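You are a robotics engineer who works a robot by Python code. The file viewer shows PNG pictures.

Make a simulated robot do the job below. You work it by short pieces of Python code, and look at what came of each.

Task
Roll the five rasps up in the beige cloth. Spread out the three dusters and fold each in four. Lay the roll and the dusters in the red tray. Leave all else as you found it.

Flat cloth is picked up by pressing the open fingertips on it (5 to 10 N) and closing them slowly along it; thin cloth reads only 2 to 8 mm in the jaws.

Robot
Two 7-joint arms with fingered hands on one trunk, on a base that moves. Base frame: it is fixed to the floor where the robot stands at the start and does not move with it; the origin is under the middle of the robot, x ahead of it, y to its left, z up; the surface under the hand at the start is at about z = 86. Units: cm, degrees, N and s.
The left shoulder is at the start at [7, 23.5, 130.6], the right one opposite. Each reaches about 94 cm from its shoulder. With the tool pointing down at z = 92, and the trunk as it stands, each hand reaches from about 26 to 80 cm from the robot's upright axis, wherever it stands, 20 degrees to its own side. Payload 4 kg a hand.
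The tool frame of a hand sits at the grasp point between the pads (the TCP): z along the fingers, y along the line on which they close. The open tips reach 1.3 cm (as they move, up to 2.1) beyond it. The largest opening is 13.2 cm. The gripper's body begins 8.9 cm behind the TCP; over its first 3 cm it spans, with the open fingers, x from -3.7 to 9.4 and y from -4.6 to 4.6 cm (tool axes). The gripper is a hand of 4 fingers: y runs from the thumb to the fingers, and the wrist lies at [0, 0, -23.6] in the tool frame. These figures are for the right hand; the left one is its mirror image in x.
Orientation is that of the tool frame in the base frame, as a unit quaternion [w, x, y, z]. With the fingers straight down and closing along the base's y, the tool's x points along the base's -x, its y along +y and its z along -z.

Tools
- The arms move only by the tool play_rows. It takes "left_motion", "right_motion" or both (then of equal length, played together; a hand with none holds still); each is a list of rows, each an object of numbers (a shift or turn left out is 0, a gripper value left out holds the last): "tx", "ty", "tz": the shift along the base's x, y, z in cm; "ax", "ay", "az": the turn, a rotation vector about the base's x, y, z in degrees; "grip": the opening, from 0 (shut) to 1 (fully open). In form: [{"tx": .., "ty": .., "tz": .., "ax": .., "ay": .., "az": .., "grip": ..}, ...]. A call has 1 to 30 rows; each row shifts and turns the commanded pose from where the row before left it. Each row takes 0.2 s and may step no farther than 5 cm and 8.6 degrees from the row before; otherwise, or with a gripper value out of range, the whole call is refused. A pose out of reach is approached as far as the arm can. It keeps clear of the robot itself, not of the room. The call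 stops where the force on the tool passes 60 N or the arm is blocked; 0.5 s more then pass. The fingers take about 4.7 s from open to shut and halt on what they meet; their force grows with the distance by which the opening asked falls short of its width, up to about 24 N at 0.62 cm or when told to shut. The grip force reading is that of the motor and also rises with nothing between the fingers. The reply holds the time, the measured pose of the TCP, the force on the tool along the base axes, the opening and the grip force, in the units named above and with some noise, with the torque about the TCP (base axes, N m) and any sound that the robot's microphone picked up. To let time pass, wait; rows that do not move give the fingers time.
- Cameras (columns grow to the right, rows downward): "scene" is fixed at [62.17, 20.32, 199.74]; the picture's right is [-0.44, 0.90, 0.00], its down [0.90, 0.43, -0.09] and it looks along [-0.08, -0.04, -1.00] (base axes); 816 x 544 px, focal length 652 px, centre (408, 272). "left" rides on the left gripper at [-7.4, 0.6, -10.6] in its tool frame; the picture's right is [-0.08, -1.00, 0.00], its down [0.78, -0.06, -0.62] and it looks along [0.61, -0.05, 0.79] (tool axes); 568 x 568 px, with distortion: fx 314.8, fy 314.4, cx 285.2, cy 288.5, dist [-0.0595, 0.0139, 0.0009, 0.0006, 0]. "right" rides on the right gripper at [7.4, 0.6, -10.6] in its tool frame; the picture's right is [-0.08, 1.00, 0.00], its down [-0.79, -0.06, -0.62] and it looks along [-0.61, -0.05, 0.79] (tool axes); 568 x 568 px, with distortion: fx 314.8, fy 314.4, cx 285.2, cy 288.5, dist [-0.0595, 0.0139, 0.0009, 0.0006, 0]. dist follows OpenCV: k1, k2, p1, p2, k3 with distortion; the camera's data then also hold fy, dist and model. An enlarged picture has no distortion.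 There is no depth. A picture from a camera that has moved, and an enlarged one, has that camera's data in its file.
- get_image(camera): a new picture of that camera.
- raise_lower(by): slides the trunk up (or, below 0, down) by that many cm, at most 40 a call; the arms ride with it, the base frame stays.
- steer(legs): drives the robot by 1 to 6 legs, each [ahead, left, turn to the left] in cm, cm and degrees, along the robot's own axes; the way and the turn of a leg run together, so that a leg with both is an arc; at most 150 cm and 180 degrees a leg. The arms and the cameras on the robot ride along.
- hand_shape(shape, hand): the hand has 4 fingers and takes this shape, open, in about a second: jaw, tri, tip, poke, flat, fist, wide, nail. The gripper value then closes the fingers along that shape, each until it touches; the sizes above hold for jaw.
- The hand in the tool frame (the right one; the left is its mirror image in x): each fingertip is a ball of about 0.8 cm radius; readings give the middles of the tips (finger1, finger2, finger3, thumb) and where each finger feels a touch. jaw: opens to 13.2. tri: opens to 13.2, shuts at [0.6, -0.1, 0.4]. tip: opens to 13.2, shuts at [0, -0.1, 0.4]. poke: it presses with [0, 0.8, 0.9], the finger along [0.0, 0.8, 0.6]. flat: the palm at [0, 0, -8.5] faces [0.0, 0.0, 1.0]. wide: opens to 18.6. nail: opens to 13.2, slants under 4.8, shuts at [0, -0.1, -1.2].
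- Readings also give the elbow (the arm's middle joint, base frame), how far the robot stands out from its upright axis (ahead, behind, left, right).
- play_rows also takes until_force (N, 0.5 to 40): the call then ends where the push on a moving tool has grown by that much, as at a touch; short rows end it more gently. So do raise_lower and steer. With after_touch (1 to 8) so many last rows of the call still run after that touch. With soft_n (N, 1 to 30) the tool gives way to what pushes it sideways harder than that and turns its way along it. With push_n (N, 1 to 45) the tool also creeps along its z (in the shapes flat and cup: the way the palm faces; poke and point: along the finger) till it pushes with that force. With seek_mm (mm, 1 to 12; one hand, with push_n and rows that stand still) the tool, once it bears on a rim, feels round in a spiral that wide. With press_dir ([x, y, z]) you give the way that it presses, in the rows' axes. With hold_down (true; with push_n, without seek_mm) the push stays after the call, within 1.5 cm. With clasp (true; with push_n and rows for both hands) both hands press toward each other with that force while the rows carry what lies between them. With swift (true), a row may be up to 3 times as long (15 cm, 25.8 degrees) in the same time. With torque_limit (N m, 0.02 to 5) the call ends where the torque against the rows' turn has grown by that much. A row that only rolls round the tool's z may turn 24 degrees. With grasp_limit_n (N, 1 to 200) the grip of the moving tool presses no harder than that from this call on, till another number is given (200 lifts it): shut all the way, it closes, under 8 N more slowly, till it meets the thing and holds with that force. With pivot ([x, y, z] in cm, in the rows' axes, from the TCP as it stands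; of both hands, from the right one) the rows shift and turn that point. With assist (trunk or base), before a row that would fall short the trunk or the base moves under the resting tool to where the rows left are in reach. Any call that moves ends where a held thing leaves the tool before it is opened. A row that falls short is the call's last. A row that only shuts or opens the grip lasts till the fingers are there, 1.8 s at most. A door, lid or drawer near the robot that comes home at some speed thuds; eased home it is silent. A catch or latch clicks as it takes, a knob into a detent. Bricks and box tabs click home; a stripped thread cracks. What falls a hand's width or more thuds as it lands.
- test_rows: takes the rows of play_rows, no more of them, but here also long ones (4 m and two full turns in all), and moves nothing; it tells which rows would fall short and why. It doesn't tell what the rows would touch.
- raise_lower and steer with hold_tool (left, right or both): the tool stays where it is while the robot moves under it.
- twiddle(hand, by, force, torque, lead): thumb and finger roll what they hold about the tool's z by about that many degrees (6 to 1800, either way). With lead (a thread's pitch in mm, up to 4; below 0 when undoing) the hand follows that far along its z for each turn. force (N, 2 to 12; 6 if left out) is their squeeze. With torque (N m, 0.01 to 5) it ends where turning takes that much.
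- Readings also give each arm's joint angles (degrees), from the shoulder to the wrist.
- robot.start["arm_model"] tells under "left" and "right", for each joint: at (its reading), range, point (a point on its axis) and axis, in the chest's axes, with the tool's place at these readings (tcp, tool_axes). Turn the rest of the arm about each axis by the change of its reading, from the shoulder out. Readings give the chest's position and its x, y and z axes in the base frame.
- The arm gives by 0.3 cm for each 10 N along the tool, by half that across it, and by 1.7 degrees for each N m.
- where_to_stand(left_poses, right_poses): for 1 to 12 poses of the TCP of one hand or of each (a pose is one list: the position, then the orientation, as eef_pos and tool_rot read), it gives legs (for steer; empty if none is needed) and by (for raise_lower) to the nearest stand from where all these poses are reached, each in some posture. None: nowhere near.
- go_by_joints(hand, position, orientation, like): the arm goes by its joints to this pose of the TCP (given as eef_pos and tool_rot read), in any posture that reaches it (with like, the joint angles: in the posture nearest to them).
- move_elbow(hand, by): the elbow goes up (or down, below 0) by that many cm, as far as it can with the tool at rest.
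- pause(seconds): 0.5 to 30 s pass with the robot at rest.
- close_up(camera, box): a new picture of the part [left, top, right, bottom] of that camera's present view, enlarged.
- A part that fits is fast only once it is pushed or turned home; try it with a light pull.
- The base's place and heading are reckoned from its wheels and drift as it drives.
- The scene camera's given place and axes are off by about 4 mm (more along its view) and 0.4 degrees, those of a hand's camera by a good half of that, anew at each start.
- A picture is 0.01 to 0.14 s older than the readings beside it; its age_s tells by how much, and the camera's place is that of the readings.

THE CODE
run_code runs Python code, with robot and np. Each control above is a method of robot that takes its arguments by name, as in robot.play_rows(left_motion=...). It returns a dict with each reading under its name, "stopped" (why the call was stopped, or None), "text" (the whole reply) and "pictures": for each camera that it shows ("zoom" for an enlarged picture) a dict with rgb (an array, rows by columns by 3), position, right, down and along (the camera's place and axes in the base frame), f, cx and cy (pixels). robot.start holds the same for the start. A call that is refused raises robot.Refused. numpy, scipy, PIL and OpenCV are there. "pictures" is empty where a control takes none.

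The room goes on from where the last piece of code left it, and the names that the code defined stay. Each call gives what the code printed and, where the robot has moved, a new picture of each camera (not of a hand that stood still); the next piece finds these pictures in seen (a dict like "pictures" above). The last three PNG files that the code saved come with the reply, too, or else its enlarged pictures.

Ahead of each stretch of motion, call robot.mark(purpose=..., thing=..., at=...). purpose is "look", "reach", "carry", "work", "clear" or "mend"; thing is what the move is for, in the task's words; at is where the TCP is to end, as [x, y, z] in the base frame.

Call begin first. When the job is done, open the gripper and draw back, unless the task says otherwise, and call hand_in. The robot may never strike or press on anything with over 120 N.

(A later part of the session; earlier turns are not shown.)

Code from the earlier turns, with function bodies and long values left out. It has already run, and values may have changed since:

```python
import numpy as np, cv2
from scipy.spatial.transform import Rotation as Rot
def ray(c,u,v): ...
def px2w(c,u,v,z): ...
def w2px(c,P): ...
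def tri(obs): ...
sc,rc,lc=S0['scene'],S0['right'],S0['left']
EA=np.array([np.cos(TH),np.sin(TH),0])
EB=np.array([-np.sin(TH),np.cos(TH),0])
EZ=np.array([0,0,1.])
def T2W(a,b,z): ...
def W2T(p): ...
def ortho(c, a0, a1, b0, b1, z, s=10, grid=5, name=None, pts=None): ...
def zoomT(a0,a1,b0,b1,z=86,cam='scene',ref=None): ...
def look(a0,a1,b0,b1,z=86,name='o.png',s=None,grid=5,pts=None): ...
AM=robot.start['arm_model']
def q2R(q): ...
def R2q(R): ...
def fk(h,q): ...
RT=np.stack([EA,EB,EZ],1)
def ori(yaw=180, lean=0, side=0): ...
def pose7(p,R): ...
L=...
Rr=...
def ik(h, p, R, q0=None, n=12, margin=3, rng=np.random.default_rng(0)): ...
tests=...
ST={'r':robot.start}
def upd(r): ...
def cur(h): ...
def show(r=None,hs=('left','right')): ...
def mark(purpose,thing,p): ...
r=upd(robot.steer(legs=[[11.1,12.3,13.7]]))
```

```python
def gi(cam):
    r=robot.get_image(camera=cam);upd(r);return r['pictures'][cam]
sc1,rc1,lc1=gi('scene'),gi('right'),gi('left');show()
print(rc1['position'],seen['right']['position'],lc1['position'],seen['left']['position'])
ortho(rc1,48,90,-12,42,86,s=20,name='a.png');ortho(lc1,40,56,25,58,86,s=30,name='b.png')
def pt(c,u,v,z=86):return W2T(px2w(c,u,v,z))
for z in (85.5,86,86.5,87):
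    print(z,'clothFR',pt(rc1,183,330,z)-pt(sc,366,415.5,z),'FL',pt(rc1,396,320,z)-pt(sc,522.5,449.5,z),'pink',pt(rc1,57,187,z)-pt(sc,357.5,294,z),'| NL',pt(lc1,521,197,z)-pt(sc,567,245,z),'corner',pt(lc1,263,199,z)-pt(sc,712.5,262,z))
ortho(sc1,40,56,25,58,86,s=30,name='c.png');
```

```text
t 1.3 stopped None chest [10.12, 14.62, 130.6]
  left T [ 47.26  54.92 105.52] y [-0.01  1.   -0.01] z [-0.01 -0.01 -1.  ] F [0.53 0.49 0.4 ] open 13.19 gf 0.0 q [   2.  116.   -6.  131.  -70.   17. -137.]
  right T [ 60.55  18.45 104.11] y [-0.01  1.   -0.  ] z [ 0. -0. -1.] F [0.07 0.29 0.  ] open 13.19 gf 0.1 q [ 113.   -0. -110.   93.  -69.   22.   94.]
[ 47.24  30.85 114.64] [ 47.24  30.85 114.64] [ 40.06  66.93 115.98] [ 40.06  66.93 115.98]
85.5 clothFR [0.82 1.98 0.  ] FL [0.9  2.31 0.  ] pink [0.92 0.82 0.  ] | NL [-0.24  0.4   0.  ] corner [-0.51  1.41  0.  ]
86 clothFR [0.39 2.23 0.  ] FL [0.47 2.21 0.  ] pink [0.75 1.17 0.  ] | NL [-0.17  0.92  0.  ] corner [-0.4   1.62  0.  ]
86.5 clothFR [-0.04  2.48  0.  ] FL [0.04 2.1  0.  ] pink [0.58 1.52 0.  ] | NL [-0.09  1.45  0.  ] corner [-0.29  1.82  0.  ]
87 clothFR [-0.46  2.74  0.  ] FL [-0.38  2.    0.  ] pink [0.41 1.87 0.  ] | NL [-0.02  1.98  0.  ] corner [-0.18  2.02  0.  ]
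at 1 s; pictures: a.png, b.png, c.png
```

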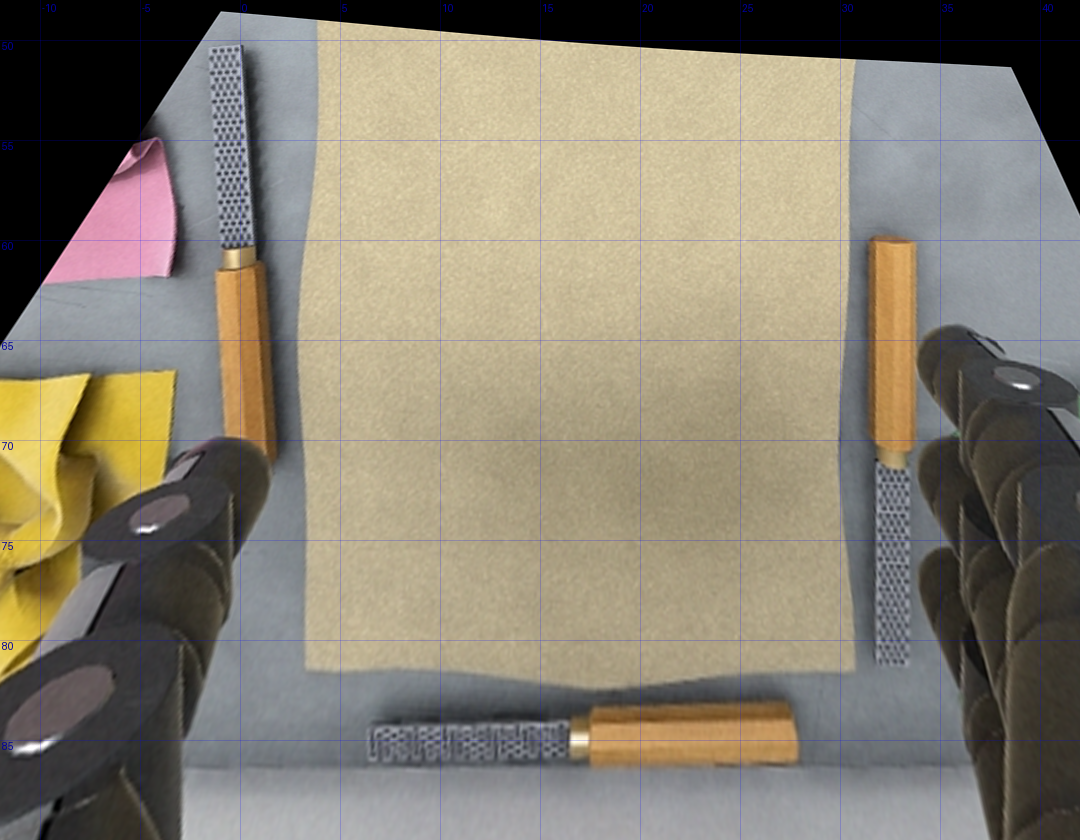

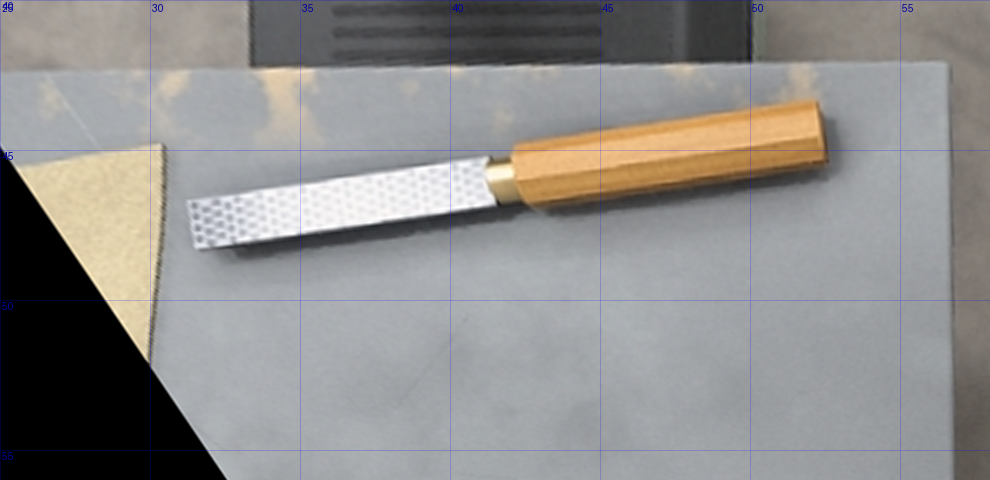

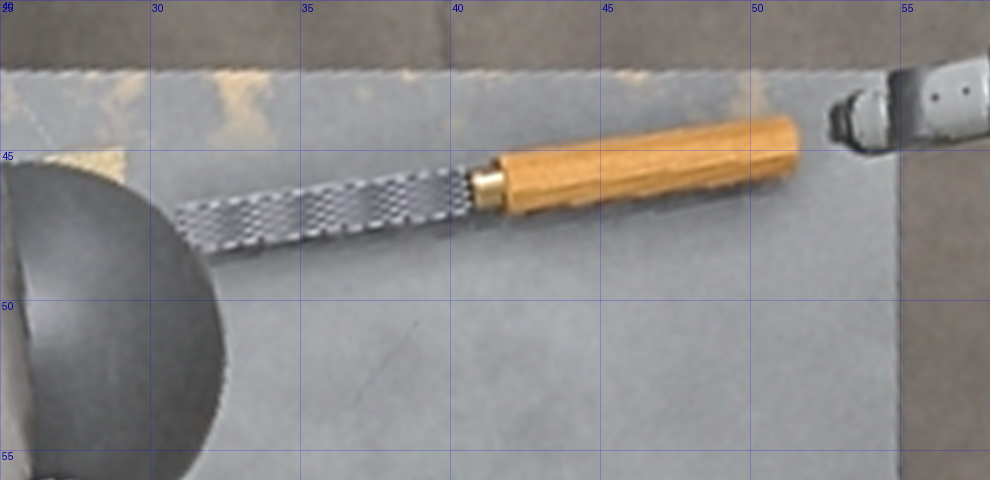

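```python
from scipy.interpolate import PchipInterpolator
from scipy.spatial.transform import Slerp
OFF={'left':np.array([-0.15,1.5,0.]),'right':np.array([0.3,2.2,0.])}
GR={'left':1.0,'right':1.0}
def cur(h):
    r=ST['r'];return W2T(r[h+'_eef_pos'])-OFF[h],RT.T@q2R(r[h+'_tool_rot'])
def fixc(c,h):
    c=dict(c);c['position']=np.array(c['position'])-RT@OFF[h];return c
def hc(h): return fixc(gi(h),h)
def tips(h):
    p,R=cur(h);return p+np.array(ST['r'][h+'_fingertips'])@R.T
KEYS=['time_s','left_eef','right_eef','left_tool','right_tool','left_force','right_force','left_wrist','right_wrist','left_open','right_open','left_grasp','right_grasp','left_shape','right_shape','left_fingertips','right_fingertips','left_joint','right_joint','left_elbow','right_elbow','trunk tr','robot x','stands','chest']
def show(r=None,hs=('left','right')):
    r=r or ST['r']
    print('t',r['time_s'],'stopped',r['stopped'],'chest',W2T(r['chest position']))
    for h in hs:
        R=RT.T@q2R(r[h+'_tool_rot'])
        print(' ',h,'T',W2T(r[h+'_eef_pos'])-OFF[h],'y',R[:,1],'z',R[:,2],'F',W2T(r[h+'_force']),'open',r[h+'_opening'],'gf',r[h+'_grasp_force'],'q',np.round(r[h+'_joint angles']))
    ex=[l for l in r['text'].split('\n') if not any(l.startswith(k) for k in KEYS)]
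    if ex: print('  >>',' | '.join(ex))
def mark(purpose,thing,p,h='left'): robot.mark(purpose=purpose,thing=thing,at=[float(v) for v in RT@(np.array(p,float)+OFF[h])])
def dense(start,wps,v,w,M=400):
    P=[start[0]];Rs=[start[1]]
    for x in wps: P.append(np.array(x[0],float));Rs.append(Rs[-1] if len(x)<2 or x[1] is None else x[1])
    P=np.array(P);RR=Rot.from_matrix(np.array(Rs))
    d=np.maximum(np.linalg.norm(np.diff(P,axis=0),axis=1),1e-3)
    ang=np.degrees((RR[1:]*RR[:-1].inv()).magnitude())
    t=np.r_[0,np.cumsum(np.maximum(d/v,ang/w)**0.8)]
    tt=np.linspace(0,t[-1],M);PP=PchipInterpolator(t,P)(tt);QQ=Slerp(t,RR)(np.clip(tt,0,t[-1]))
    ds=np.maximum(np.linalg.norm(np.diff(PP,axis=0),axis=1)/v,np.degrees((QQ[1:]*QQ[:-1].inv()).magnitude())/w)+1e-9
    return tt,np.r_[0,np.cumsum(ds)],PchipInterpolator(t,P),Slerp(t,RR),t
def mkrows(poses,start,grips=None):
    rows=[];p0,R0=start
    for i,(p,R) in enumerate(poses):
        d=RT@(np.array(p)-p0);a=RT@np.degrees(Rot.from_matrix(R@R0.T).as_rotvec())
        row=dict(tx=d[0],ty=d[1],tz=d[2],ax=a[0],ay=a[1],az=a[2]);row={k:round(float(x),4) for k,x in row.items()}
        if grips is not None and grips[i] is not None: row['grip']=float(np.clip(grips[i]/13.2,0,1))
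        rows.append(row);p0,R0=np.array(p,float),R
    return rows
def plan(v=4.6,w=8.2,nmin=1,**hands):
    # hands: left=[(pos,R,opening),...]; an opening is asked from the start of the leg to that waypoint
    D={h:dense(cur(h),wp,v,w) for h,wp in hands.items()}
    S=max(d[1][-1] for d in D.values());n=max(nmin,int(np.ceil(S+min(2,S*0.6))))
    prof=np.minimum(1,np.minimum(np.arange(n)+1,n-np.arange(n))/2.6) if n>2 else np.ones(n)
    while prof.max()/prof.sum()*S>1.0:
        n+=1;prof=np.minimum(1,np.minimum(np.arange(n)+1,n-np.arange(n))/2.6)
    u=np.cumsum(prof)/prof.sum();out={}
    for h,(tt,s,fp,fr,t) in D.items():
        ts=np.clip(np.interp(u*s[-1],s,tt),0,t[-1]);poses=[(fp(x),fr(x).as_matrix()) for x in ts]
        g=[]
        for x in ts:
            k=min(len(t)-2,max(0,np.searchsorted(t,x-1e-9)-1));wp=hands[h][k];g.append(wp[2] if len(wp)>2 else None)
        out[h+'_motion']=mkrows(poses,cur(h),g)
    return out
def test(m):
    n=len(next(iter(m.values())));r=robot.test_rows(**{k:x[:30] for k,x in m.items()});print('test',n,'rows:',r['text'])
def play(m,quiet=False,**kw):
    n=len(next(iter(m.values())));k=int(np.ceil(n/30));step=int(np.ceil(n/k))
    for i in range(0,n,step):
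        r=upd(robot.play_rows(**{a:x[i:i+step] for a,x in m.items()},**kw))
        if r['stopped']:break
    if not quiet: show(r,[a[:-7] for a in m])
    return r
m=plan(left=[([45.85,44.9,95],ori(187.9),4.2)],right=[([64.2,-1.5,95],ori(93.3),3.8)],nmin=16)
test(m)
```

```text
test 16 rows: every row is in reach
left fingertips at the last pose, as now bent (base frame): [[25.6, 55.0, 94.7], [26.4, 52.8, 94.7], [27.3, 50.7, 94.7], [40.4, 58.3, 94.8]]
right fingertips at the last pose, as now bent (base frame): [[58.1, 21.9, 94.6], [60.3, 22.5, 94.6], [62.5, 23.2, 94.6], [64.6, 8.3, 94.6]]
at 1 s; pictures: scene
```

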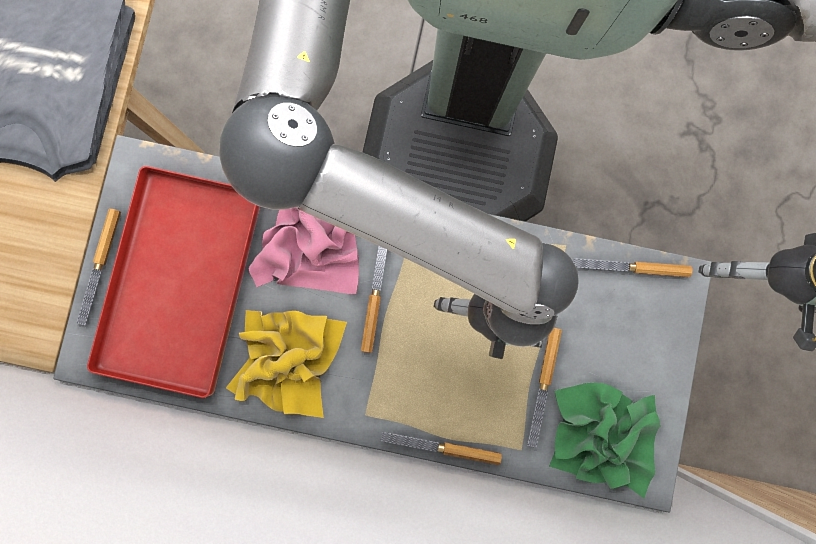

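```python
mark('reach','rasps',[45.85,44.9,95])
r=play(m)
print(r['left_fingertips'],r['right_fingertips'])
cl,cr=hc('left'),hc('right')
ortho(cl,40,53,28,56,87.05,s=35,grid=2,name='a.png');ortho(cr,50,74,-10,8,87.05,s=35,grid=2,name='b.png');
```

```text
t 5.6 stopped None chest [ 13.02  11.06 130.6 ]
  left T [45.62 44.63 95.18] y [-0.99 -0.13  0.01] z [-0.01  0.   -1.  ] F [-0.22 -0.05  0.3 ] open 4.15 gf 0.1 q [-36. 116.  14. 138. -58.  -3. -24.]
  right T [64.08 -1.88 95.08] y [-0.05  1.    0.  ] z [-0.  0. -1.] F [0.12 0.07 0.4 ] open 3.93 gf 0.1 q [ 108.   21. -123.  101.  -61.   12.   76.]
  >> left joints allow a turn about the tool's z of: [150.0, -190.0] | right joints allow a turn about the tool's z of: [100.0, -250.0]
[[-2.35, 2.91, 0.53], [-0.03, 2.92, 0.46], [2.23, 2.86, 0.47], [-0.02, -3.13, 0.39]] [[2.32, 2.71, 0.53], [-0.02, 2.71, 0.55], [-2.36, 2.76, 0.51], [0.02, -2.93, 0.34]]
at 6 s; pictures: scene, right, left, a.png, b.png
```

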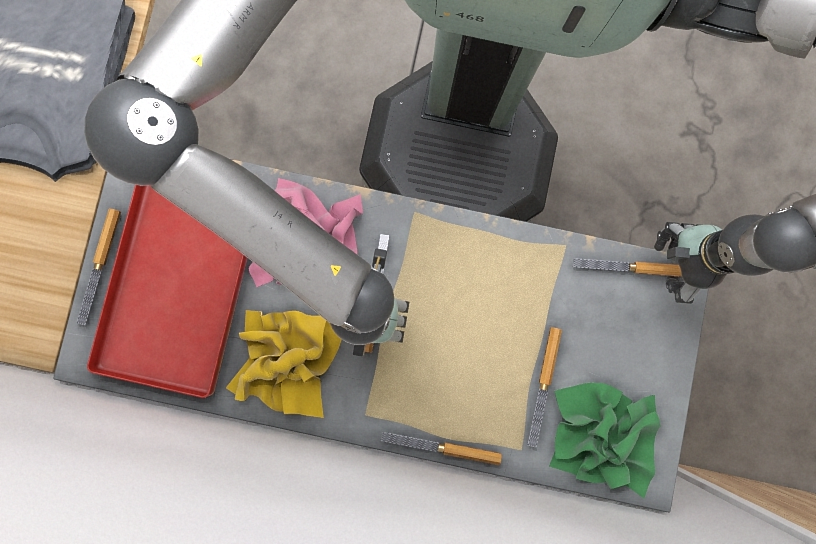

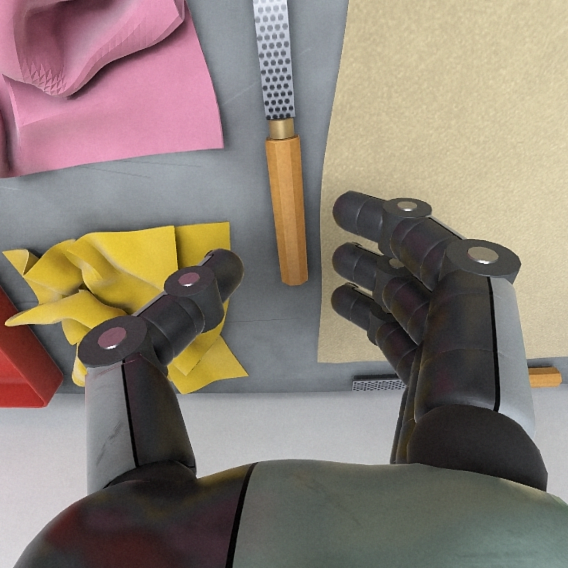

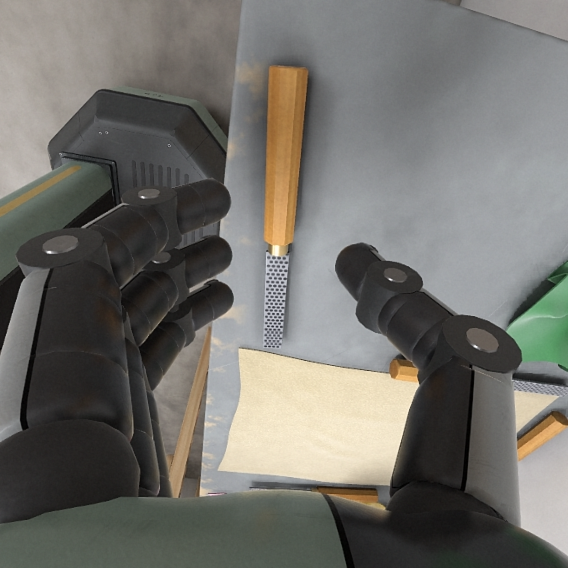

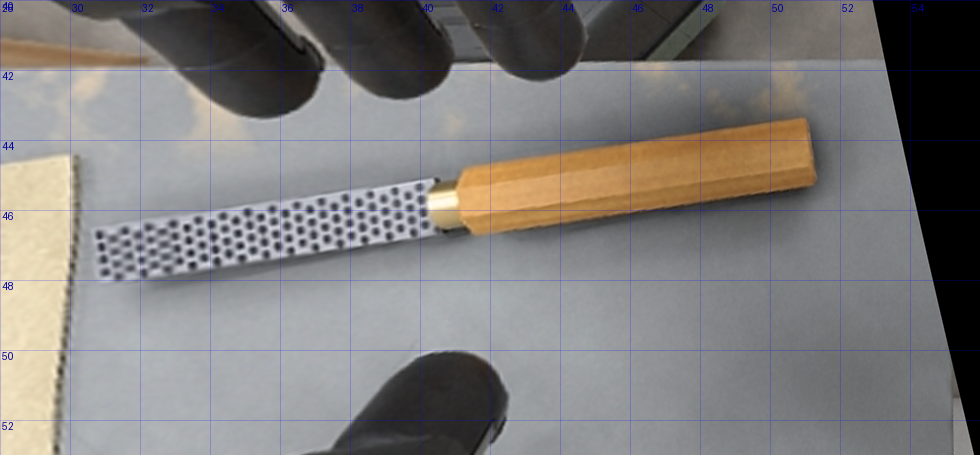

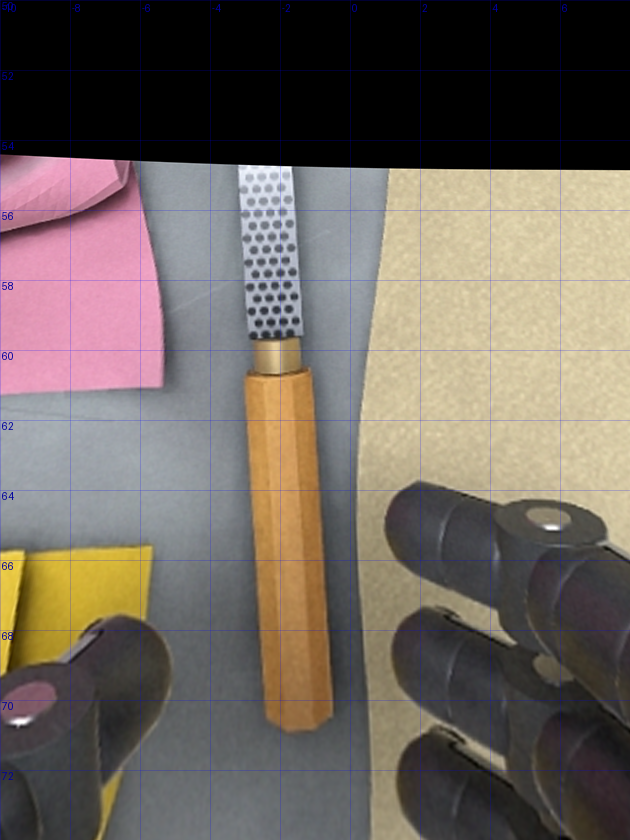

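```python
def toolpt(c,h,u,v,x):
    p,R=cur(h);o,d=ray(c,u,v);o=R.T@(W2T(o)-p);d=R.T@W2T(d);return o+d*(x-o[0])/d[0]
print('DIP',toolpt(cr,'right',407,206,3.25),'PIP',toolpt(cr,'right',480,252,3.3),'thumb',toolpt(cr,'right',187,281,.95),toolpt(cr,'right',113,338,1.0))
OFF['left']=np.array([-0.7,1.45,0]);OFF['right']=np.array([0.3,1.85,0])
mark('reach','rasps',[45.85,44.9,87.4])
play(plan(left=[([45.75,44.9,88.2],ori(187.9),4.2)],right=[([64.2,-1.4,88.0],ori(93.3),3.6)],v=3))
def down(h,d,f=2.0,step=0.25,**kw):
    n=int(np.ceil(d/step));r=upd(robot.play_rows(**{h+'_motion':[{'tz':-d/n}]*n},until_force=f,**kw));show(r,[h]);return r
down('left',1.5)
print(tips('left'))
```

```text
DIP [ 3.25  3.85 -1.55] PIP [ 3.3   4.68 -4.4 ] thumb [ 0.95 -3.59 -1.55] [ 1.   -5.16 -4.27]
t 6.8 stopped None chest [ 13.04  11.06 130.61]
  left T [45.74 44.88 88.21] y [-0.99 -0.14 -0.  ] z [ 0.  0. -1.] F [0.22 0.05 0.  ] open 4.17 gf 0.0 q [-53. 118.  16. 133. -48. -13. -27.]
  right T [64.18 -1.39 87.96] y [-0.06  1.   -0.  ] z [ 0. -0. -1.] F [-0.73 -0.03  0.2 ] open 3.64 gf 0.1 q [ 100.   19. -126.   96.  -57.    5.   73.]
  >> left joints allow a turn about the tool's z of: [150.0, -200.0] | right joints allow a turn about the tool's z of: [110.0, -250.0]
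t 8.3 stopped stopped in row 5 (left hand): the force on the tool changed by as much as was asked; the commanded pose now lies on the row's line, as far along as the tool got chest [ 13.05  11.07 130.6 ]
  left T [45.72 44.91 87.39] y [-0.99 -0.14  0.  ] z [-0.  0. -1.] F [ 0.24 -0.26  0.4 ] open 4.18 gf 0.1 q [-55. 119.  16. 132. -47. -14. -28.]
  >> left_touch: [-, -, [2.52, 2.93, 1.44], -] | left joints allow a turn about the tool's z of: [150.0, -200.0] | stopped in row 5 (left hand): the force on the tool changed by as much as was asked; the commanded pose now lies on the row's line, as far along as the tool got
[[42.52 46.84 86.87]
 [42.83 44.54 86.93]
 [43.19 42.31 86.92]
 [48.82 45.36 87.  ]]
at 8 s; pictures: scene, right, left
```

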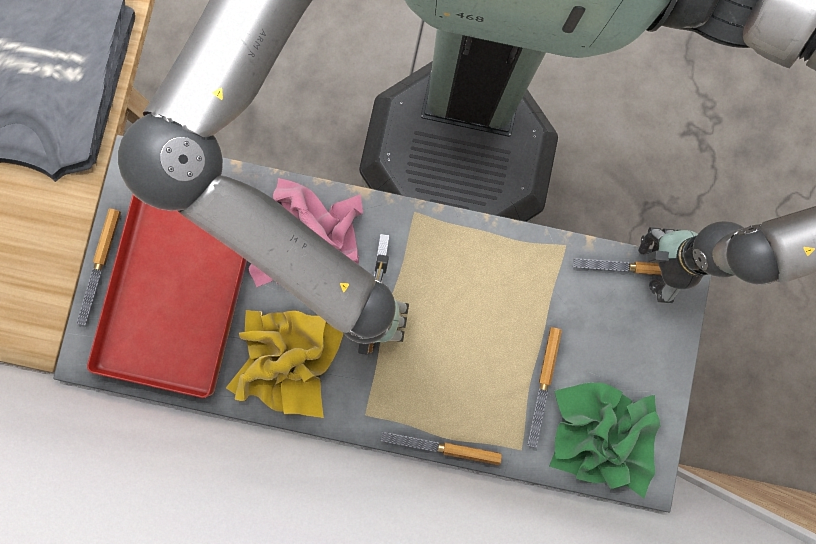

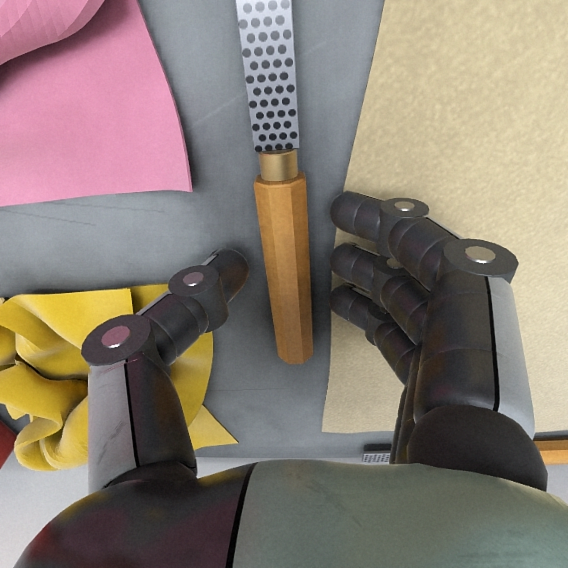

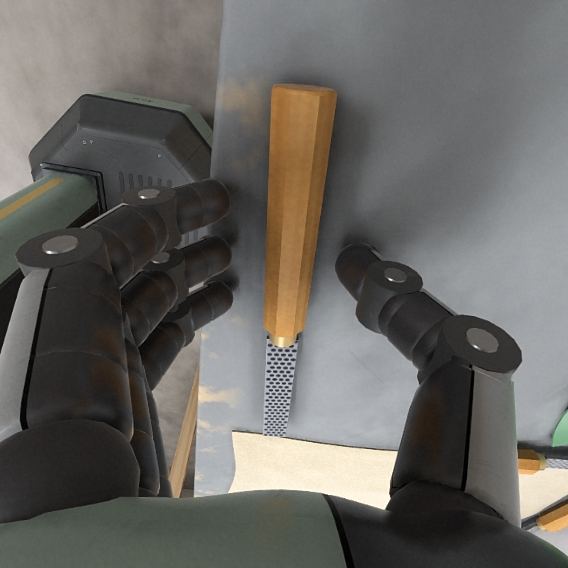

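```python
r=upd(robot.play_rows(left_motion=[{'tz':0.05},{'grip':0}],right_motion=[{'tz':-0.45},{'grip':0}],grasp_limit_n=16));show()
print(tips('left'),tips('right'))
```

```text
t 10.2 stopped None chest [ 12.97  11.11 130.59]
  left T [45.69 44.93 87.37] y [-0.99 -0.14 -0.  ] z [ 0.  0. -1.] F [-0.26 -0.24  0.1 ] open 1.6 gf 16.2 q [-55. 119.  16. 132. -47. -14. -28.]
  right T [64.29 -1.28 87.85] y [-0.06  1.    0.  ] z [ 0.  0. -1.] F [-0.42  1.65  7.5 ] open 1.36 gf 16.2 q [  99.   19. -126.   96.  -57.    5.   73.]
  >> left_touch: [[-2.28, 0.87, 0.52], [0.0, 0.85, 0.47], [2.33, 0.81, 0.56], [0.01, -1.08, 0.23]] | right_touch: [[2.3, 0.98, 0.53], [0.0, 1.02, 0.54], [-2.3, 0.88, 0.49], [-0.02, -1.02, 0.41]] | left joints allow a turn about the tool's z of: [150.0, -200.0] | right joints allow a turn about the tool's z of: [110.0, -250.0]
[[44.05 46.98 86.89]
 [44.32 44.7  86.85]
 [44.64 42.5  86.84]
 [47.29 45.21 87.07]] [[61.88  0.04 87.31]
 [64.21  0.16 87.31]
 [66.5   0.38 87.42]
 [64.27 -2.94 87.49]]
at 10 s; pictures: scene, right, left
```

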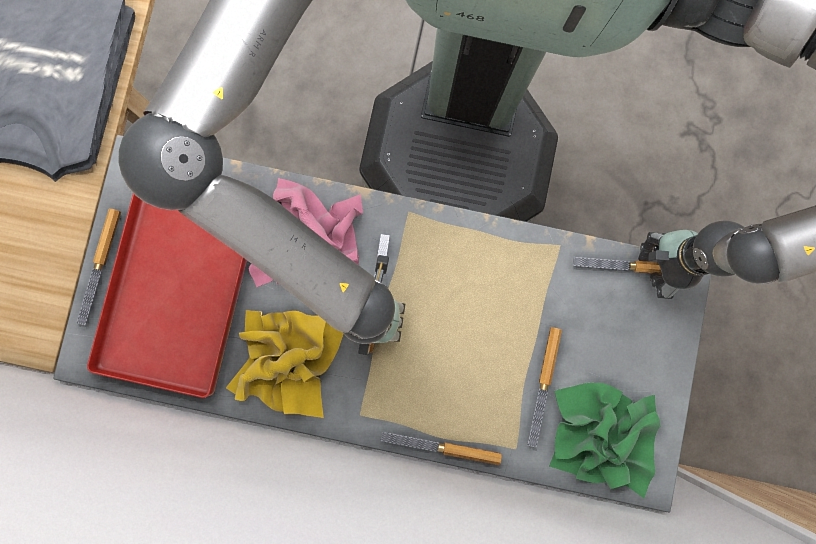

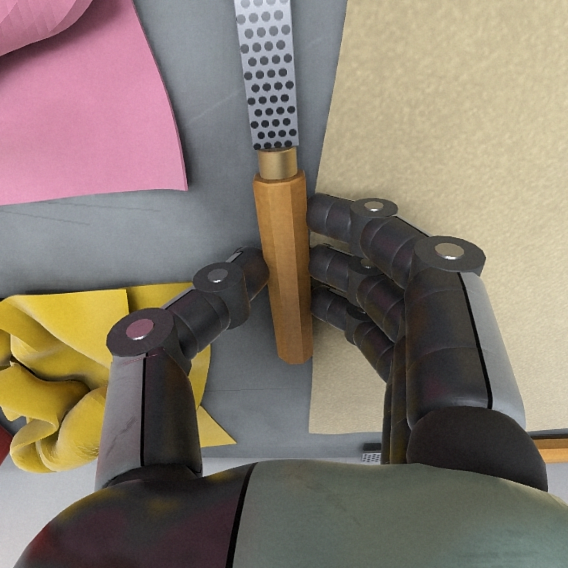

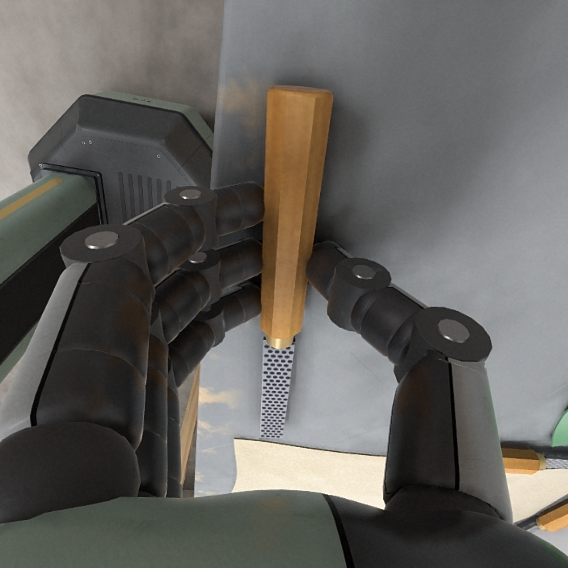

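```python
OFF['right'][2]=0.35
pl,_=cur('left');pr,_=cur('right')
m=plan(left=[(pl+[0.3,-0.3,3],None),([60,29,93],ori(182)),([69.65,17.3,89.2],ori(180))],right=[(pr+[0,0,4],None),([64.8,-1,96],ori(180))])
mark('carry','rasps',[69.65,17.3,87.6])
play(m)
cl=hc('left');ortho(cl,56,86,-3,33,86.1,s=28,grid=2,name='a.png');
```

```text
t 12.5 stopped None chest [ 13.08  11.01 130.65]
  left T [59.47 29.65 93.16] y [-1.   -0.04 -0.  ] z [ 0. -0. -1.] F [-0.1   0.02 -0.7 ] open 1.6 gf 16.0 q [-66. 146.  46. 117. -54.   4. -11.]
  right T [64.39 -1.28 95.15] y [-0.85  0.52 -0.  ] z [ 0.   -0.01 -1.  ] F [-0.68 -0.25  0.1 ] open 1.33 gf 16.2 q [ 111.   19. -127.  101.  -58.   14.   22.]
  >> left_touch: [[-2.32, 0.89, 0.57], [-0.04, 0.81, 0.49], [2.22, 0.82, 0.55], [0.04, -1.14, 0.33]] | left hand out of reach, approached as far as the arm can: row 9 (row 9: joint 1, 2 at its end (1 is at the shoulder); short by 3.1 cm and 1.0 degrees) | right_touch: [[2.23, 0.87, 0.5], [0.04, 0.94, 0.46], [-2.28, 0.97, 0.47], [0.0, -1.01, 0.4]] | left joints allow a turn about the tool's z of: [160.0, -180.0] | right joints allow a turn about the tool's z of: [160.0, -200.0]
at 12 s; pictures: scene, right, left, a.png
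```

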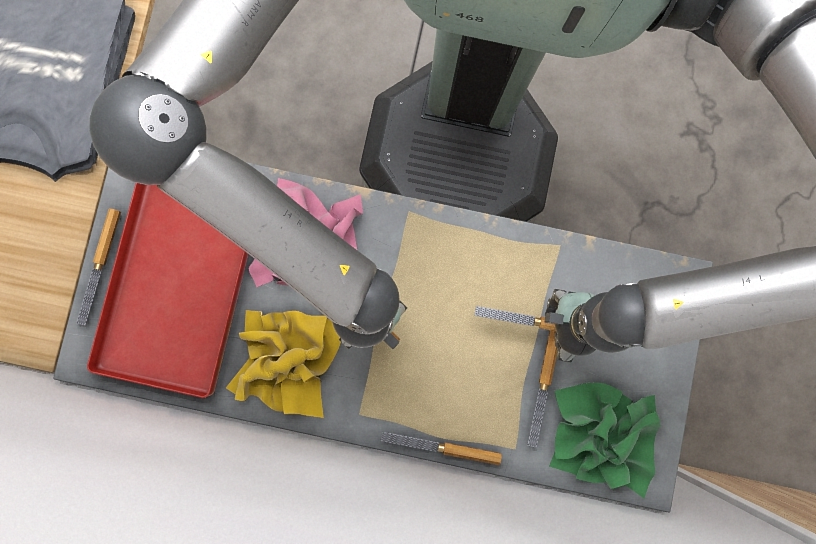

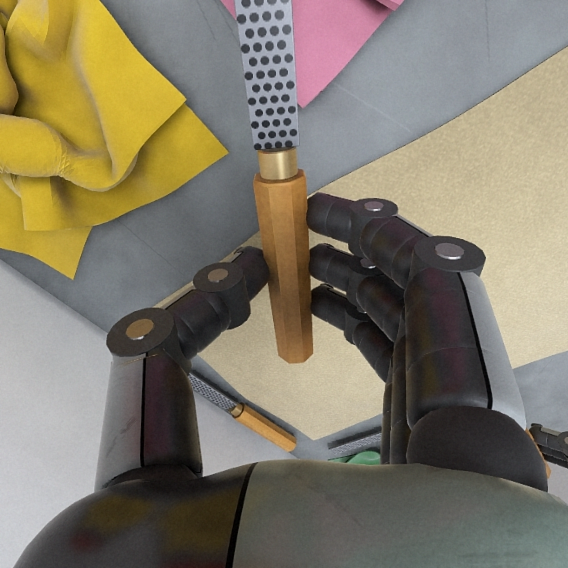

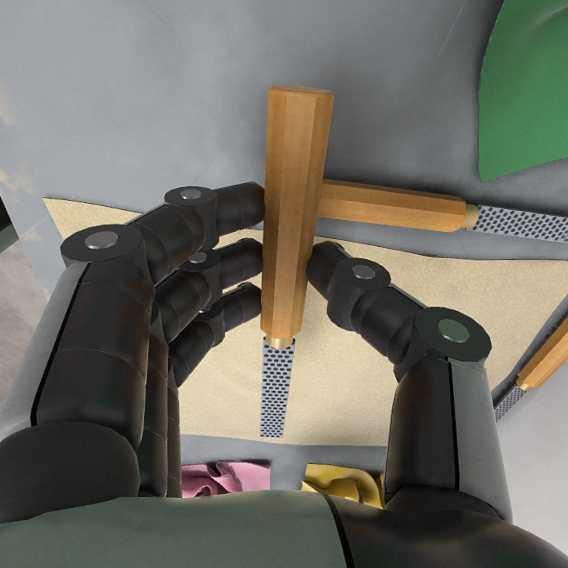

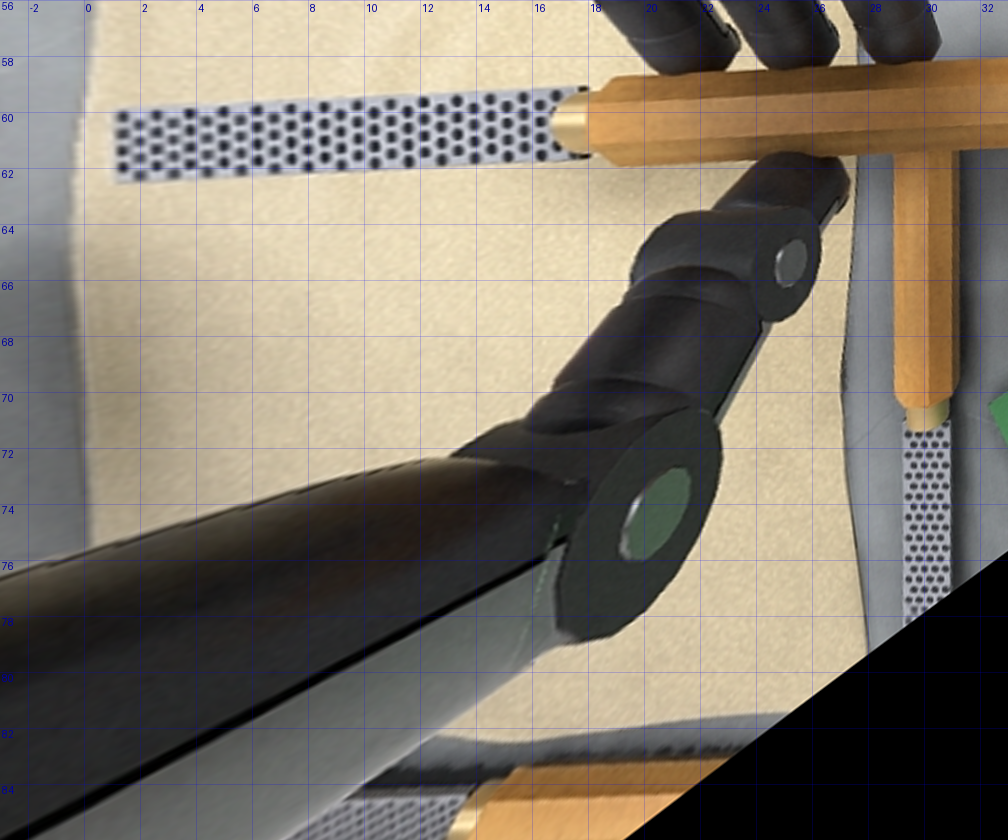

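```python
def chest():
    r=ST['r'];return np.array(r['chest position']),np.array(r['chest axes']).T
def toC(h,p,R):
    c,C=chest();return C.T@(RT@(np.array(p,float)+OFF[h])-c),C.T@RT@R
def fkT(h,q):
    c,C=chest();P,R,pts,_=fk(h,q);return W2T(C@P+c)-OFF[h],RT.T@C@R,np.array([W2T(C@x+c) for x in pts])
q0=np.array(ST['r']['left_joint angles']);print(q0,fkT('left',q0)[0],cur('left')[0])
for p0,p1 in [([59.5,30,103],[66,26,100]),([52,40,103],[62,32,100])]:
    s0=ik('left',*toC('left',p0,ori(180)),q0=q0,n=1,margin=0)[0];s1=ik('left',*toC('left',p1,ori(180)),q0=[108,35,-128,100,-55,10,-10],n=1)[0]
    print(s0[0],s0[1].round(),s1[0],s1[1].round())
    for u in np.linspace(0,1,7):
        P,R,pts=fkT('left',s0[1]*(1-u)+s1[1]*u);print('  ',P,R[:,2],pts[3])
```

```text
[-66.2 146.2  45.5 116.6 -54.    4.5 -11.1] [59.22 29.46 93.36] [59.47 29.65 93.16]
0.02733109755529399 [-54. 143.  49. 120. -61.  16. -13.] 0.02095325000499037 [ 116.   28. -126.  103.  -62.   17.  -18.]
   [ 59.49  29.99 103.01] [ 0. -0. -1.] [ 44.36  53.19 146.42]
   [ 60.78  49.76 108.11] [ 0.14  0.01 -0.99] [ 30.9   62.51 147.86]
   [ 57.15  55.02 104.04] [ 0.21 -0.21 -0.96] [ 22.13  68.04 139.28]
   [58.31 45.14 97.66] [ 0.19 -0.5  -0.85] [ 23.94  68.83 128.  ]
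   [60.54 29.35 96.3 ] [ 0.02 -0.64 -0.77] [ 34.39  65.01 123.21]
   [60.9  20.47 96.89] [-0.13 -0.46 -0.88] [ 45.47  57.67 129.17]
   [ 65.99  25.99 100.01] [ 0. -0. -1.] [ 49.16  48.26 142.88]
0.005124835357190226 [-42. 123.  38. 133. -67.  11. -23.] 0.009079024345111776 [ 119.   38. -130.  113.  -63.   13.  -20.]
   [ 52.  40. 103.] [ 0. -0. -1.] [ 34.92  62.59 144.22]
   [ 51.58  47.23 103.08] [ 0.07 -0.11 -0.99] [ 25.45  67.09 141.15]
   [51.69 45.   99.91] [ 0.11 -0.33 -0.94] [ 21.99  69.04 133.15]
   [53.71 35.99 97.61] [ 0.07 -0.53 -0.85] [ 26.11  68.26 125.95]
   [55.17 26.66 97.34] [-0.05 -0.56 -0.82] [ 34.94  65.07 124.71]
   [56.69 24.04 97.25] [-0.11 -0.38 -0.92] [ 43.06  60.13 131.16]
   [ 62.  32. 100.] [ 0. -0. -1.] [ 45.47  54.16 143.1 ]
at 12 s; pictures: none, as the robot has not moved
```

```python
s0=ik('left',*toC('left',[54,37,101],ori(180)),q0=q0,n=1,margin=0)[0];s1=ik('left',*toC('left',[66,26,98],ori(180)),q0=[100,30,-118,100,-62,8,-10],n=1)[0]
print(s0[1].round(),s1[1].round())
for u in np.linspace(0,1,7):
    P,R,pts=fkT('left',s0[1]*(1-u)+s1[1]*u);print('  ',P,R[:,2],pts[3])
mark('carry','rasps',[66,26,98])
play(plan(left=[([54,37,101],ori(180))]))
def poseW(h,p,R): return [float(v) for v in RT@(np.array(p,float)+OFF[h])],R2q(RT@R)
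p,q=poseW('left',[66,26,98],ori(180))
try:
    r=upd(robot.go_by_joints(hand='left',position=p,orientation=q,like=[float(x) for x in s1[1]]));show()
except robot.Refused as e: print('refused',e)
```

```text
[-49. 130.  41. 130. -63.  10. -19.] [ 108.   30. -119.  101.  -68.   12.  -20.]
   [ 54.  37. 101.] [ 0. -0. -1.] [ 38.97  59.81 144.54]
   [ 54.53  49.   102.59] [ 0.09 -0.05 -0.99] [ 27.8   66.01 142.77]
   [53.63 49.66 98.74] [ 0.14 -0.26 -0.95] [ 22.31  68.93 134.14]
   [55.74 40.28 94.66] [ 0.11 -0.49 -0.86] [ 25.57  68.2  124.91]
   [58.19 27.94 93.98] [-0.03 -0.58 -0.82] [ 35.28  64.11 121.57]
   [60.03 21.45 94.67] [-0.13 -0.41 -0.9 ] [ 45.41  57.49 126.98]
   [66. 26. 98.] [ 0.  0. -1.] [ 49.91  49.37 139.13]
t 14.0 stopped None chest [ 13.05  11.01 130.6 ]
  left T [ 54.03  36.99 100.92] y [-1. -0.  0.] z [-0.  0. -1.] F [ 0.37 -0.19 -0.6 ] open 1.6 gf 16.3 q [-49. 130.  41. 131. -63.  10. -18.]
  >> left_touch: [[-2.25, 0.91, 0.46], [0.07, 0.83, 0.46], [2.3, 0.85, 0.42], [-0.06, -1.12, 0.22]] | right_touch: [[2.34, 0.97, 0.5], [0.09, 0.85, 0.48], [-2.33, 0.87, 0.44], [-0.02, -1.03, 0.38]] | left joints allow a turn about the tool's z of: [150.0, -190.0]
refused it found no way there; nothing moved
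at 14 s; pictures: scene, left
```

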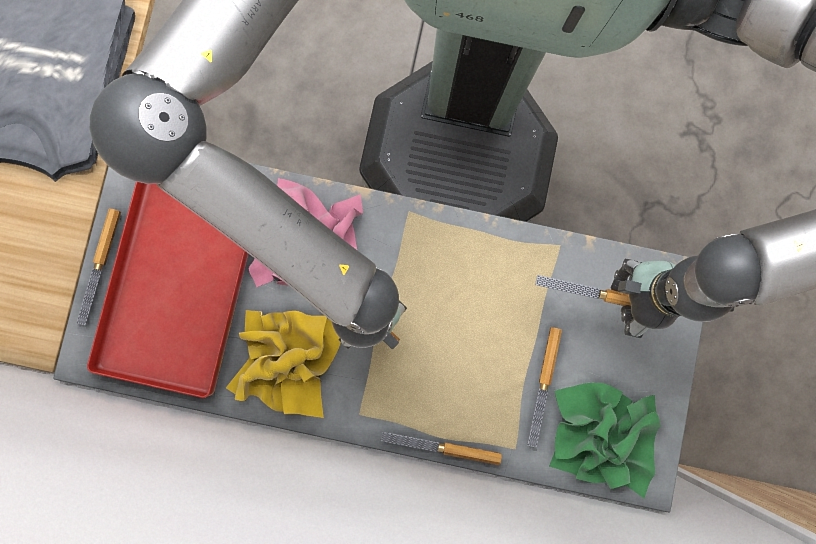

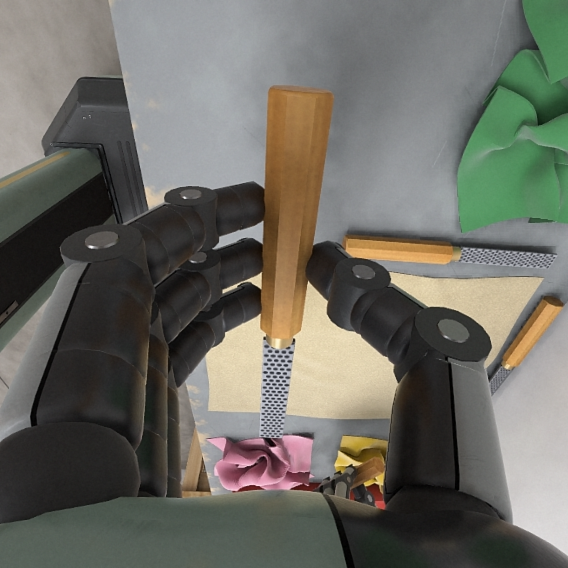

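```python
q0=np.array(ST['r']['left_joint angles']);P0=fkT('left',q0)[0]
C=[]
for p1 in [[64,28,98],[62,32,98],[60,35,98],[58,38,98],[55,42,98],[62,32,101],[58,38,101]]:
    for g in [[90,35,-105,105,-75,0,-15],[108,35,-119,105,-65,12,-20],[125,35,-135,105,-55,22,-20],[140,30,-143,105,-45,35,-20]]:
        e,q1,_=ik('left',*toC('left',p1,ori(180)),q0=g,n=1)[0]
        if e>.1: continue
        PP=np.array([fkT('left',q0*(1-u)+q1*u)[0] for u in np.linspace(0,1,15)])
        d=np.array(p1)-P0;t=np.clip((PP-P0)@d/(d@d),0,1);dev=np.linalg.norm(PP-P0-t[:,None]*d,axis=1).max()
        C.append((p1,q1,dev,min(P0[2],p1[2])-PP[:,2].min(),PP[:,1].min()));print(p1,q1.round(),round(dev,1),round(C[-1][3],1),round(C[-1][4],1))
```

```text
[64, 28, 98] [  98.   38. -103.  105.  -80.    4.  -23.] 15.4 4.1 26.6
[64, 28, 98] [ 110.   34. -120.  107.  -67.   10.  -20.] 13.6 3.4 23.1
[64, 28, 98] [ 119.   28. -135.  109.  -54.   15.  -15.] 12.5 2.8 18.3
[64, 28, 98] [ 125.   23. -144.  110.  -44.   18.  -11.] 16.5 3.1 14.5
[62, 32, 98] [  99.   45. -104.  110.  -80.    3.  -25.] 15.6 3.5 30.6
[62, 32, 98] [ 111.   41. -122.  112.  -68.    8.  -22.] 14.0 3.1 26.9
[62, 32, 98] [ 122.   35. -138.  113.  -55.   13.  -18.] 12.5 2.9 21.7
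[62, 32, 98] [ 125.   31. -144.  114.  -48.   15.  -16.] 15.1 3.1 19.1
[60, 35, 98] [  99.   51. -105.  115.  -81.    2.  -27.] 15.9 3.1 33.6
[60, 35, 98] [ 113.   47. -123.  116.  -69.    7.  -24.] 14.5 2.9 29.9
[60, 35, 98] [ 124.   40. -140.  118.  -55.   11.  -21.] 12.5 2.8 24.4
[60, 35, 98] [ 126.   38. -144.  118.  -52.   12.  -20.] 13.6 2.9 23.0
[58, 38, 98] [ 101.   57. -106.  119.  -81.    2.  -29.] 16.4 2.6 36.6
[58, 38, 98] [ 115.   53. -125.  120.  -70.    6.  -27.] 15.1 2.8 33.1
[58, 38, 98] [ 127.   46. -143.  121.  -57.    9.  -24.] 13.0 2.8 27.4
[58, 38, 98] [ 127.   46. -143.  121.  -56.   10.  -24.] 13.0 2.8 27.3
[55, 42, 98] [ 104.   65. -110.  123.  -81.    1.  -33.] 13.6 2.1 36.8
[55, 42, 98] [ 118.   62. -127.  124.  -73.    4.  -32.] 12.6 2.5 36.8
[55, 42, 98] [ 129.   56. -144.  125.  -63.    6.  -30.] 11.1 2.8 33.3
[55, 42, 98] [ 129.   57. -143.  125.  -63.    6.  -30.] 11.2 2.8 33.6
[62, 32, 101] [ 104.   45. -106.  111.  -81.    7.  -24.] 15.3 4.5 30.2
[62, 32, 101] [ 115.   42. -120.  113.  -71.   12.  -22.] 13.9 4.2 27.0
[62, 32, 101] [ 126.   35. -137.  114.  -57.   16.  -18.] 12.3 3.6 21.8
[62, 32, 101] [ 130.   31. -144.  115.  -49.   18.  -16.] 15.2 3.5 18.9
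[58, 38, 101] [ 108.   57. -110.  120.  -81.    6.  -28.] 15.7 3.6 35.8
[58, 38, 101] [ 119.   54. -124.  121.  -73.    9.  -27.] 14.9 3.7 33.2
[58, 38, 101] [ 131.   46. -142.  122.  -59.   13.  -24.] 12.8 3.6 27.5
[58, 38, 101] [ 132.   46. -144.  122.  -58.   13.  -24.] 12.7 3.6 27.1
at 14 s; pictures: none, as the robot has not moved
```

```python
for i in [1,5,2,6,9,13,17,10,14,18,16]:
    p1,q1=C[i][:2];p,q=poseW('left',p1,ori(180))
    try:
        mark('carry','rasps',p1)
        r=upd(robot.go_by_joints(hand='left',position=p,orientation=q,like=[float(x) for x in q1]));print(i);show();break
    except robot.Refused as e: print(i,'refused',e)
```

```text
1 refused it found no way there; nothing moved
5 refused it found no way there; nothing moved
2 refused it found no way there; nothing moved
6 refused it found no way there; nothing moved
9 refused it found no way there; nothing moved
13 refused it found no way there; nothing moved
17 refused it found no way there; nothing moved
10 refused it found no way there; nothing moved
14 refused it found no way there; nothing moved
18 refused it found no way there; nothing moved
16 refused it found no way there; nothing moved
at 14 s; pictures: scene
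```

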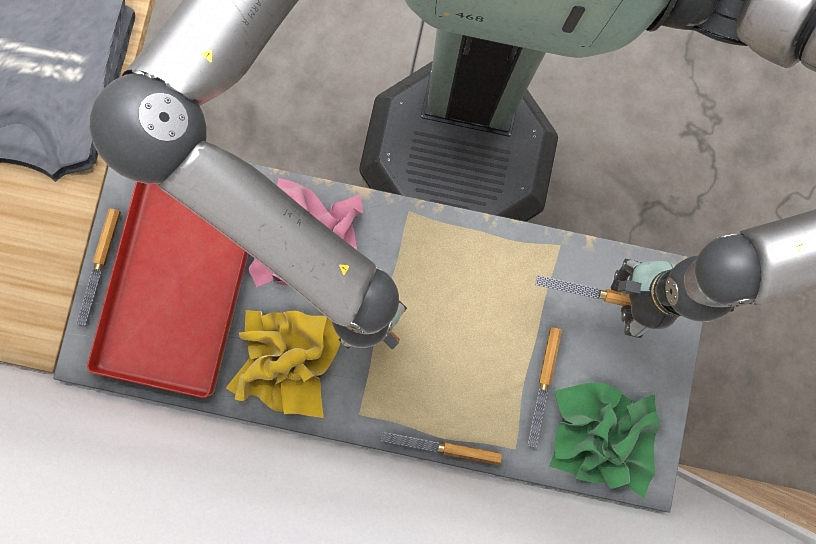

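```python
def sim(h,q0,q1):
    F=[fkT(h,np.array(q0)*(1-u)+np.array(q1)*u) for u in np.linspace(0,1,15)]
    PP=np.array([f[0] for f in F]);d=PP[-1]-PP[0];t=np.clip((PP-PP[0])@d/max(1e-6,d@d),0,1)
    return np.round([np.linalg.norm(PP-PP[0]-t[:,None]*d,axis=1).max(),min(PP[0,2],PP[-1,2])-PP[:,2].min(),max(np.degrees(np.arccos(min(1,f[1][:,2]@F[0][1][:,2]))) for f in F)],1)
for pa in [[48,44,98],[45,48,98],[44,52,98],[42,48,98],[46,56,97]]:
    print(pa)
    for g in [[-30,110,20,135,-65,0,-25],[0,95,-10,135,-75,0,-25],[10,85,-20,135,-80,0,-25],[50,70,-60,130,-80,-10,-25],[95,70,-100,130,-78,0,-25]]:
        e,q1,el=ik('left',*toC('left',pa,ori(180)),q0=g,n=1,margin=1)[0];print('   ',round(e,2),q1.round(),el)
m=plan(left=[([45,49,98],ori(180))]);test(m)
```

```text
[48, 44, 98]
    0.01 [-36. 116.  21. 137. -63.   2. -30.] [18.54 53.96 11.64]
    0.0 [-35. 117.  20. 137. -62.   2. -30.] [18.68 53.7  12.16]
    0.01 [ 109.   77. -114.  136.  -83.   -1.  -32.] [17.28 56.41  2.44]
    0.03 [ 108.   77. -114.  136.  -83.   -1.  -32.] [17.25 56.42  2.43]
    0.01 [ 109.   77. -114.  136.  -83.   -1.  -32.] [17.29 56.41  2.45]
[45, 48, 98]
    0.03 [-20. 100.  11. 138. -77.  -0. -40.] [11.74 57.38  5.35]
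    0.01 [-18. 101.   8. 138. -75.  -0. -40.] [11.76 57.27  6.03]
    0.02 [-18. 101.   8. 138. -75.  -0. -40.] [11.73 57.28  6.  ]
    0.01 [-18. 101.   8. 138. -75.  -0. -40.] [11.76 57.26  6.04]
    0.32 [ 140.   84. -146.  137.  -83.   -1.  -40.] [11.97 57.66  2.53]
[44, 52, 98]
    0.01 [ 10. 104. -23. 135. -72.   1. -49.] [ 8.21 57.28  7.71]
    0.01 [  6. 106. -21. 135. -69.   2. -49.] [ 8.54 56.92  9.11]
    0.01 [ 13. 102. -25. 135. -74.   1. -49.] [ 7.99 57.5   6.69]
    0.03 [ 44.  96. -50. 135. -83.  -1. -50.] [ 7.29 58.08  2.38]
    0.03 [ 44.  96. -50. 135. -83.  -1. -50.] [ 7.28 58.08  2.37]
[42, 48, 98]
    0.02 [  5. 100. -15. 143. -76.  -1. -39.] [ 9.11 57.59  5.87]
    0.02 [  3. 102. -14. 143. -74.  -1. -39.] [ 9.27 57.41  6.77]
    0.01 [ 13.  97. -20. 143. -80.  -2. -40.] [ 8.8  57.89  3.84]
    0.03 [ 25.  95. -31. 143. -83.  -2. -40.] [ 8.54 58.03  2.43]
    0.03 [ 25.  95. -31. 143. -83.  -2. -40.] [ 8.54 58.03  2.43]
[46, 56, 97]
    0.01 [  9. 104. -24. 127. -69.   2. -57.] [ 8.34 57.28  7.68]
    0.02 [  5. 107. -23. 127. -66.   3. -57.] [ 8.78 56.91  9.09]
    0.01 [ 11. 103. -26. 126. -71.   2. -58.] [ 8.15 57.44  7.  ]
    0.01 [ 50.  95. -58. 126. -82.  -1. -59.] [ 7.19 58.11  1.88]
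    0.03 [ 59.  95. -66. 125. -83.  -2. -59.] [ 7.09 58.13  1.41]
test 6 rows: every row is in reach
left fingertips at the last pose, as now bent (base frame): [[29.3, 61.4, 97.5], [29.8, 59.1, 97.5], [30.4, 56.9, 97.5], [32.8, 59.9, 97.7]]
at 14 s; pictures: scene
```

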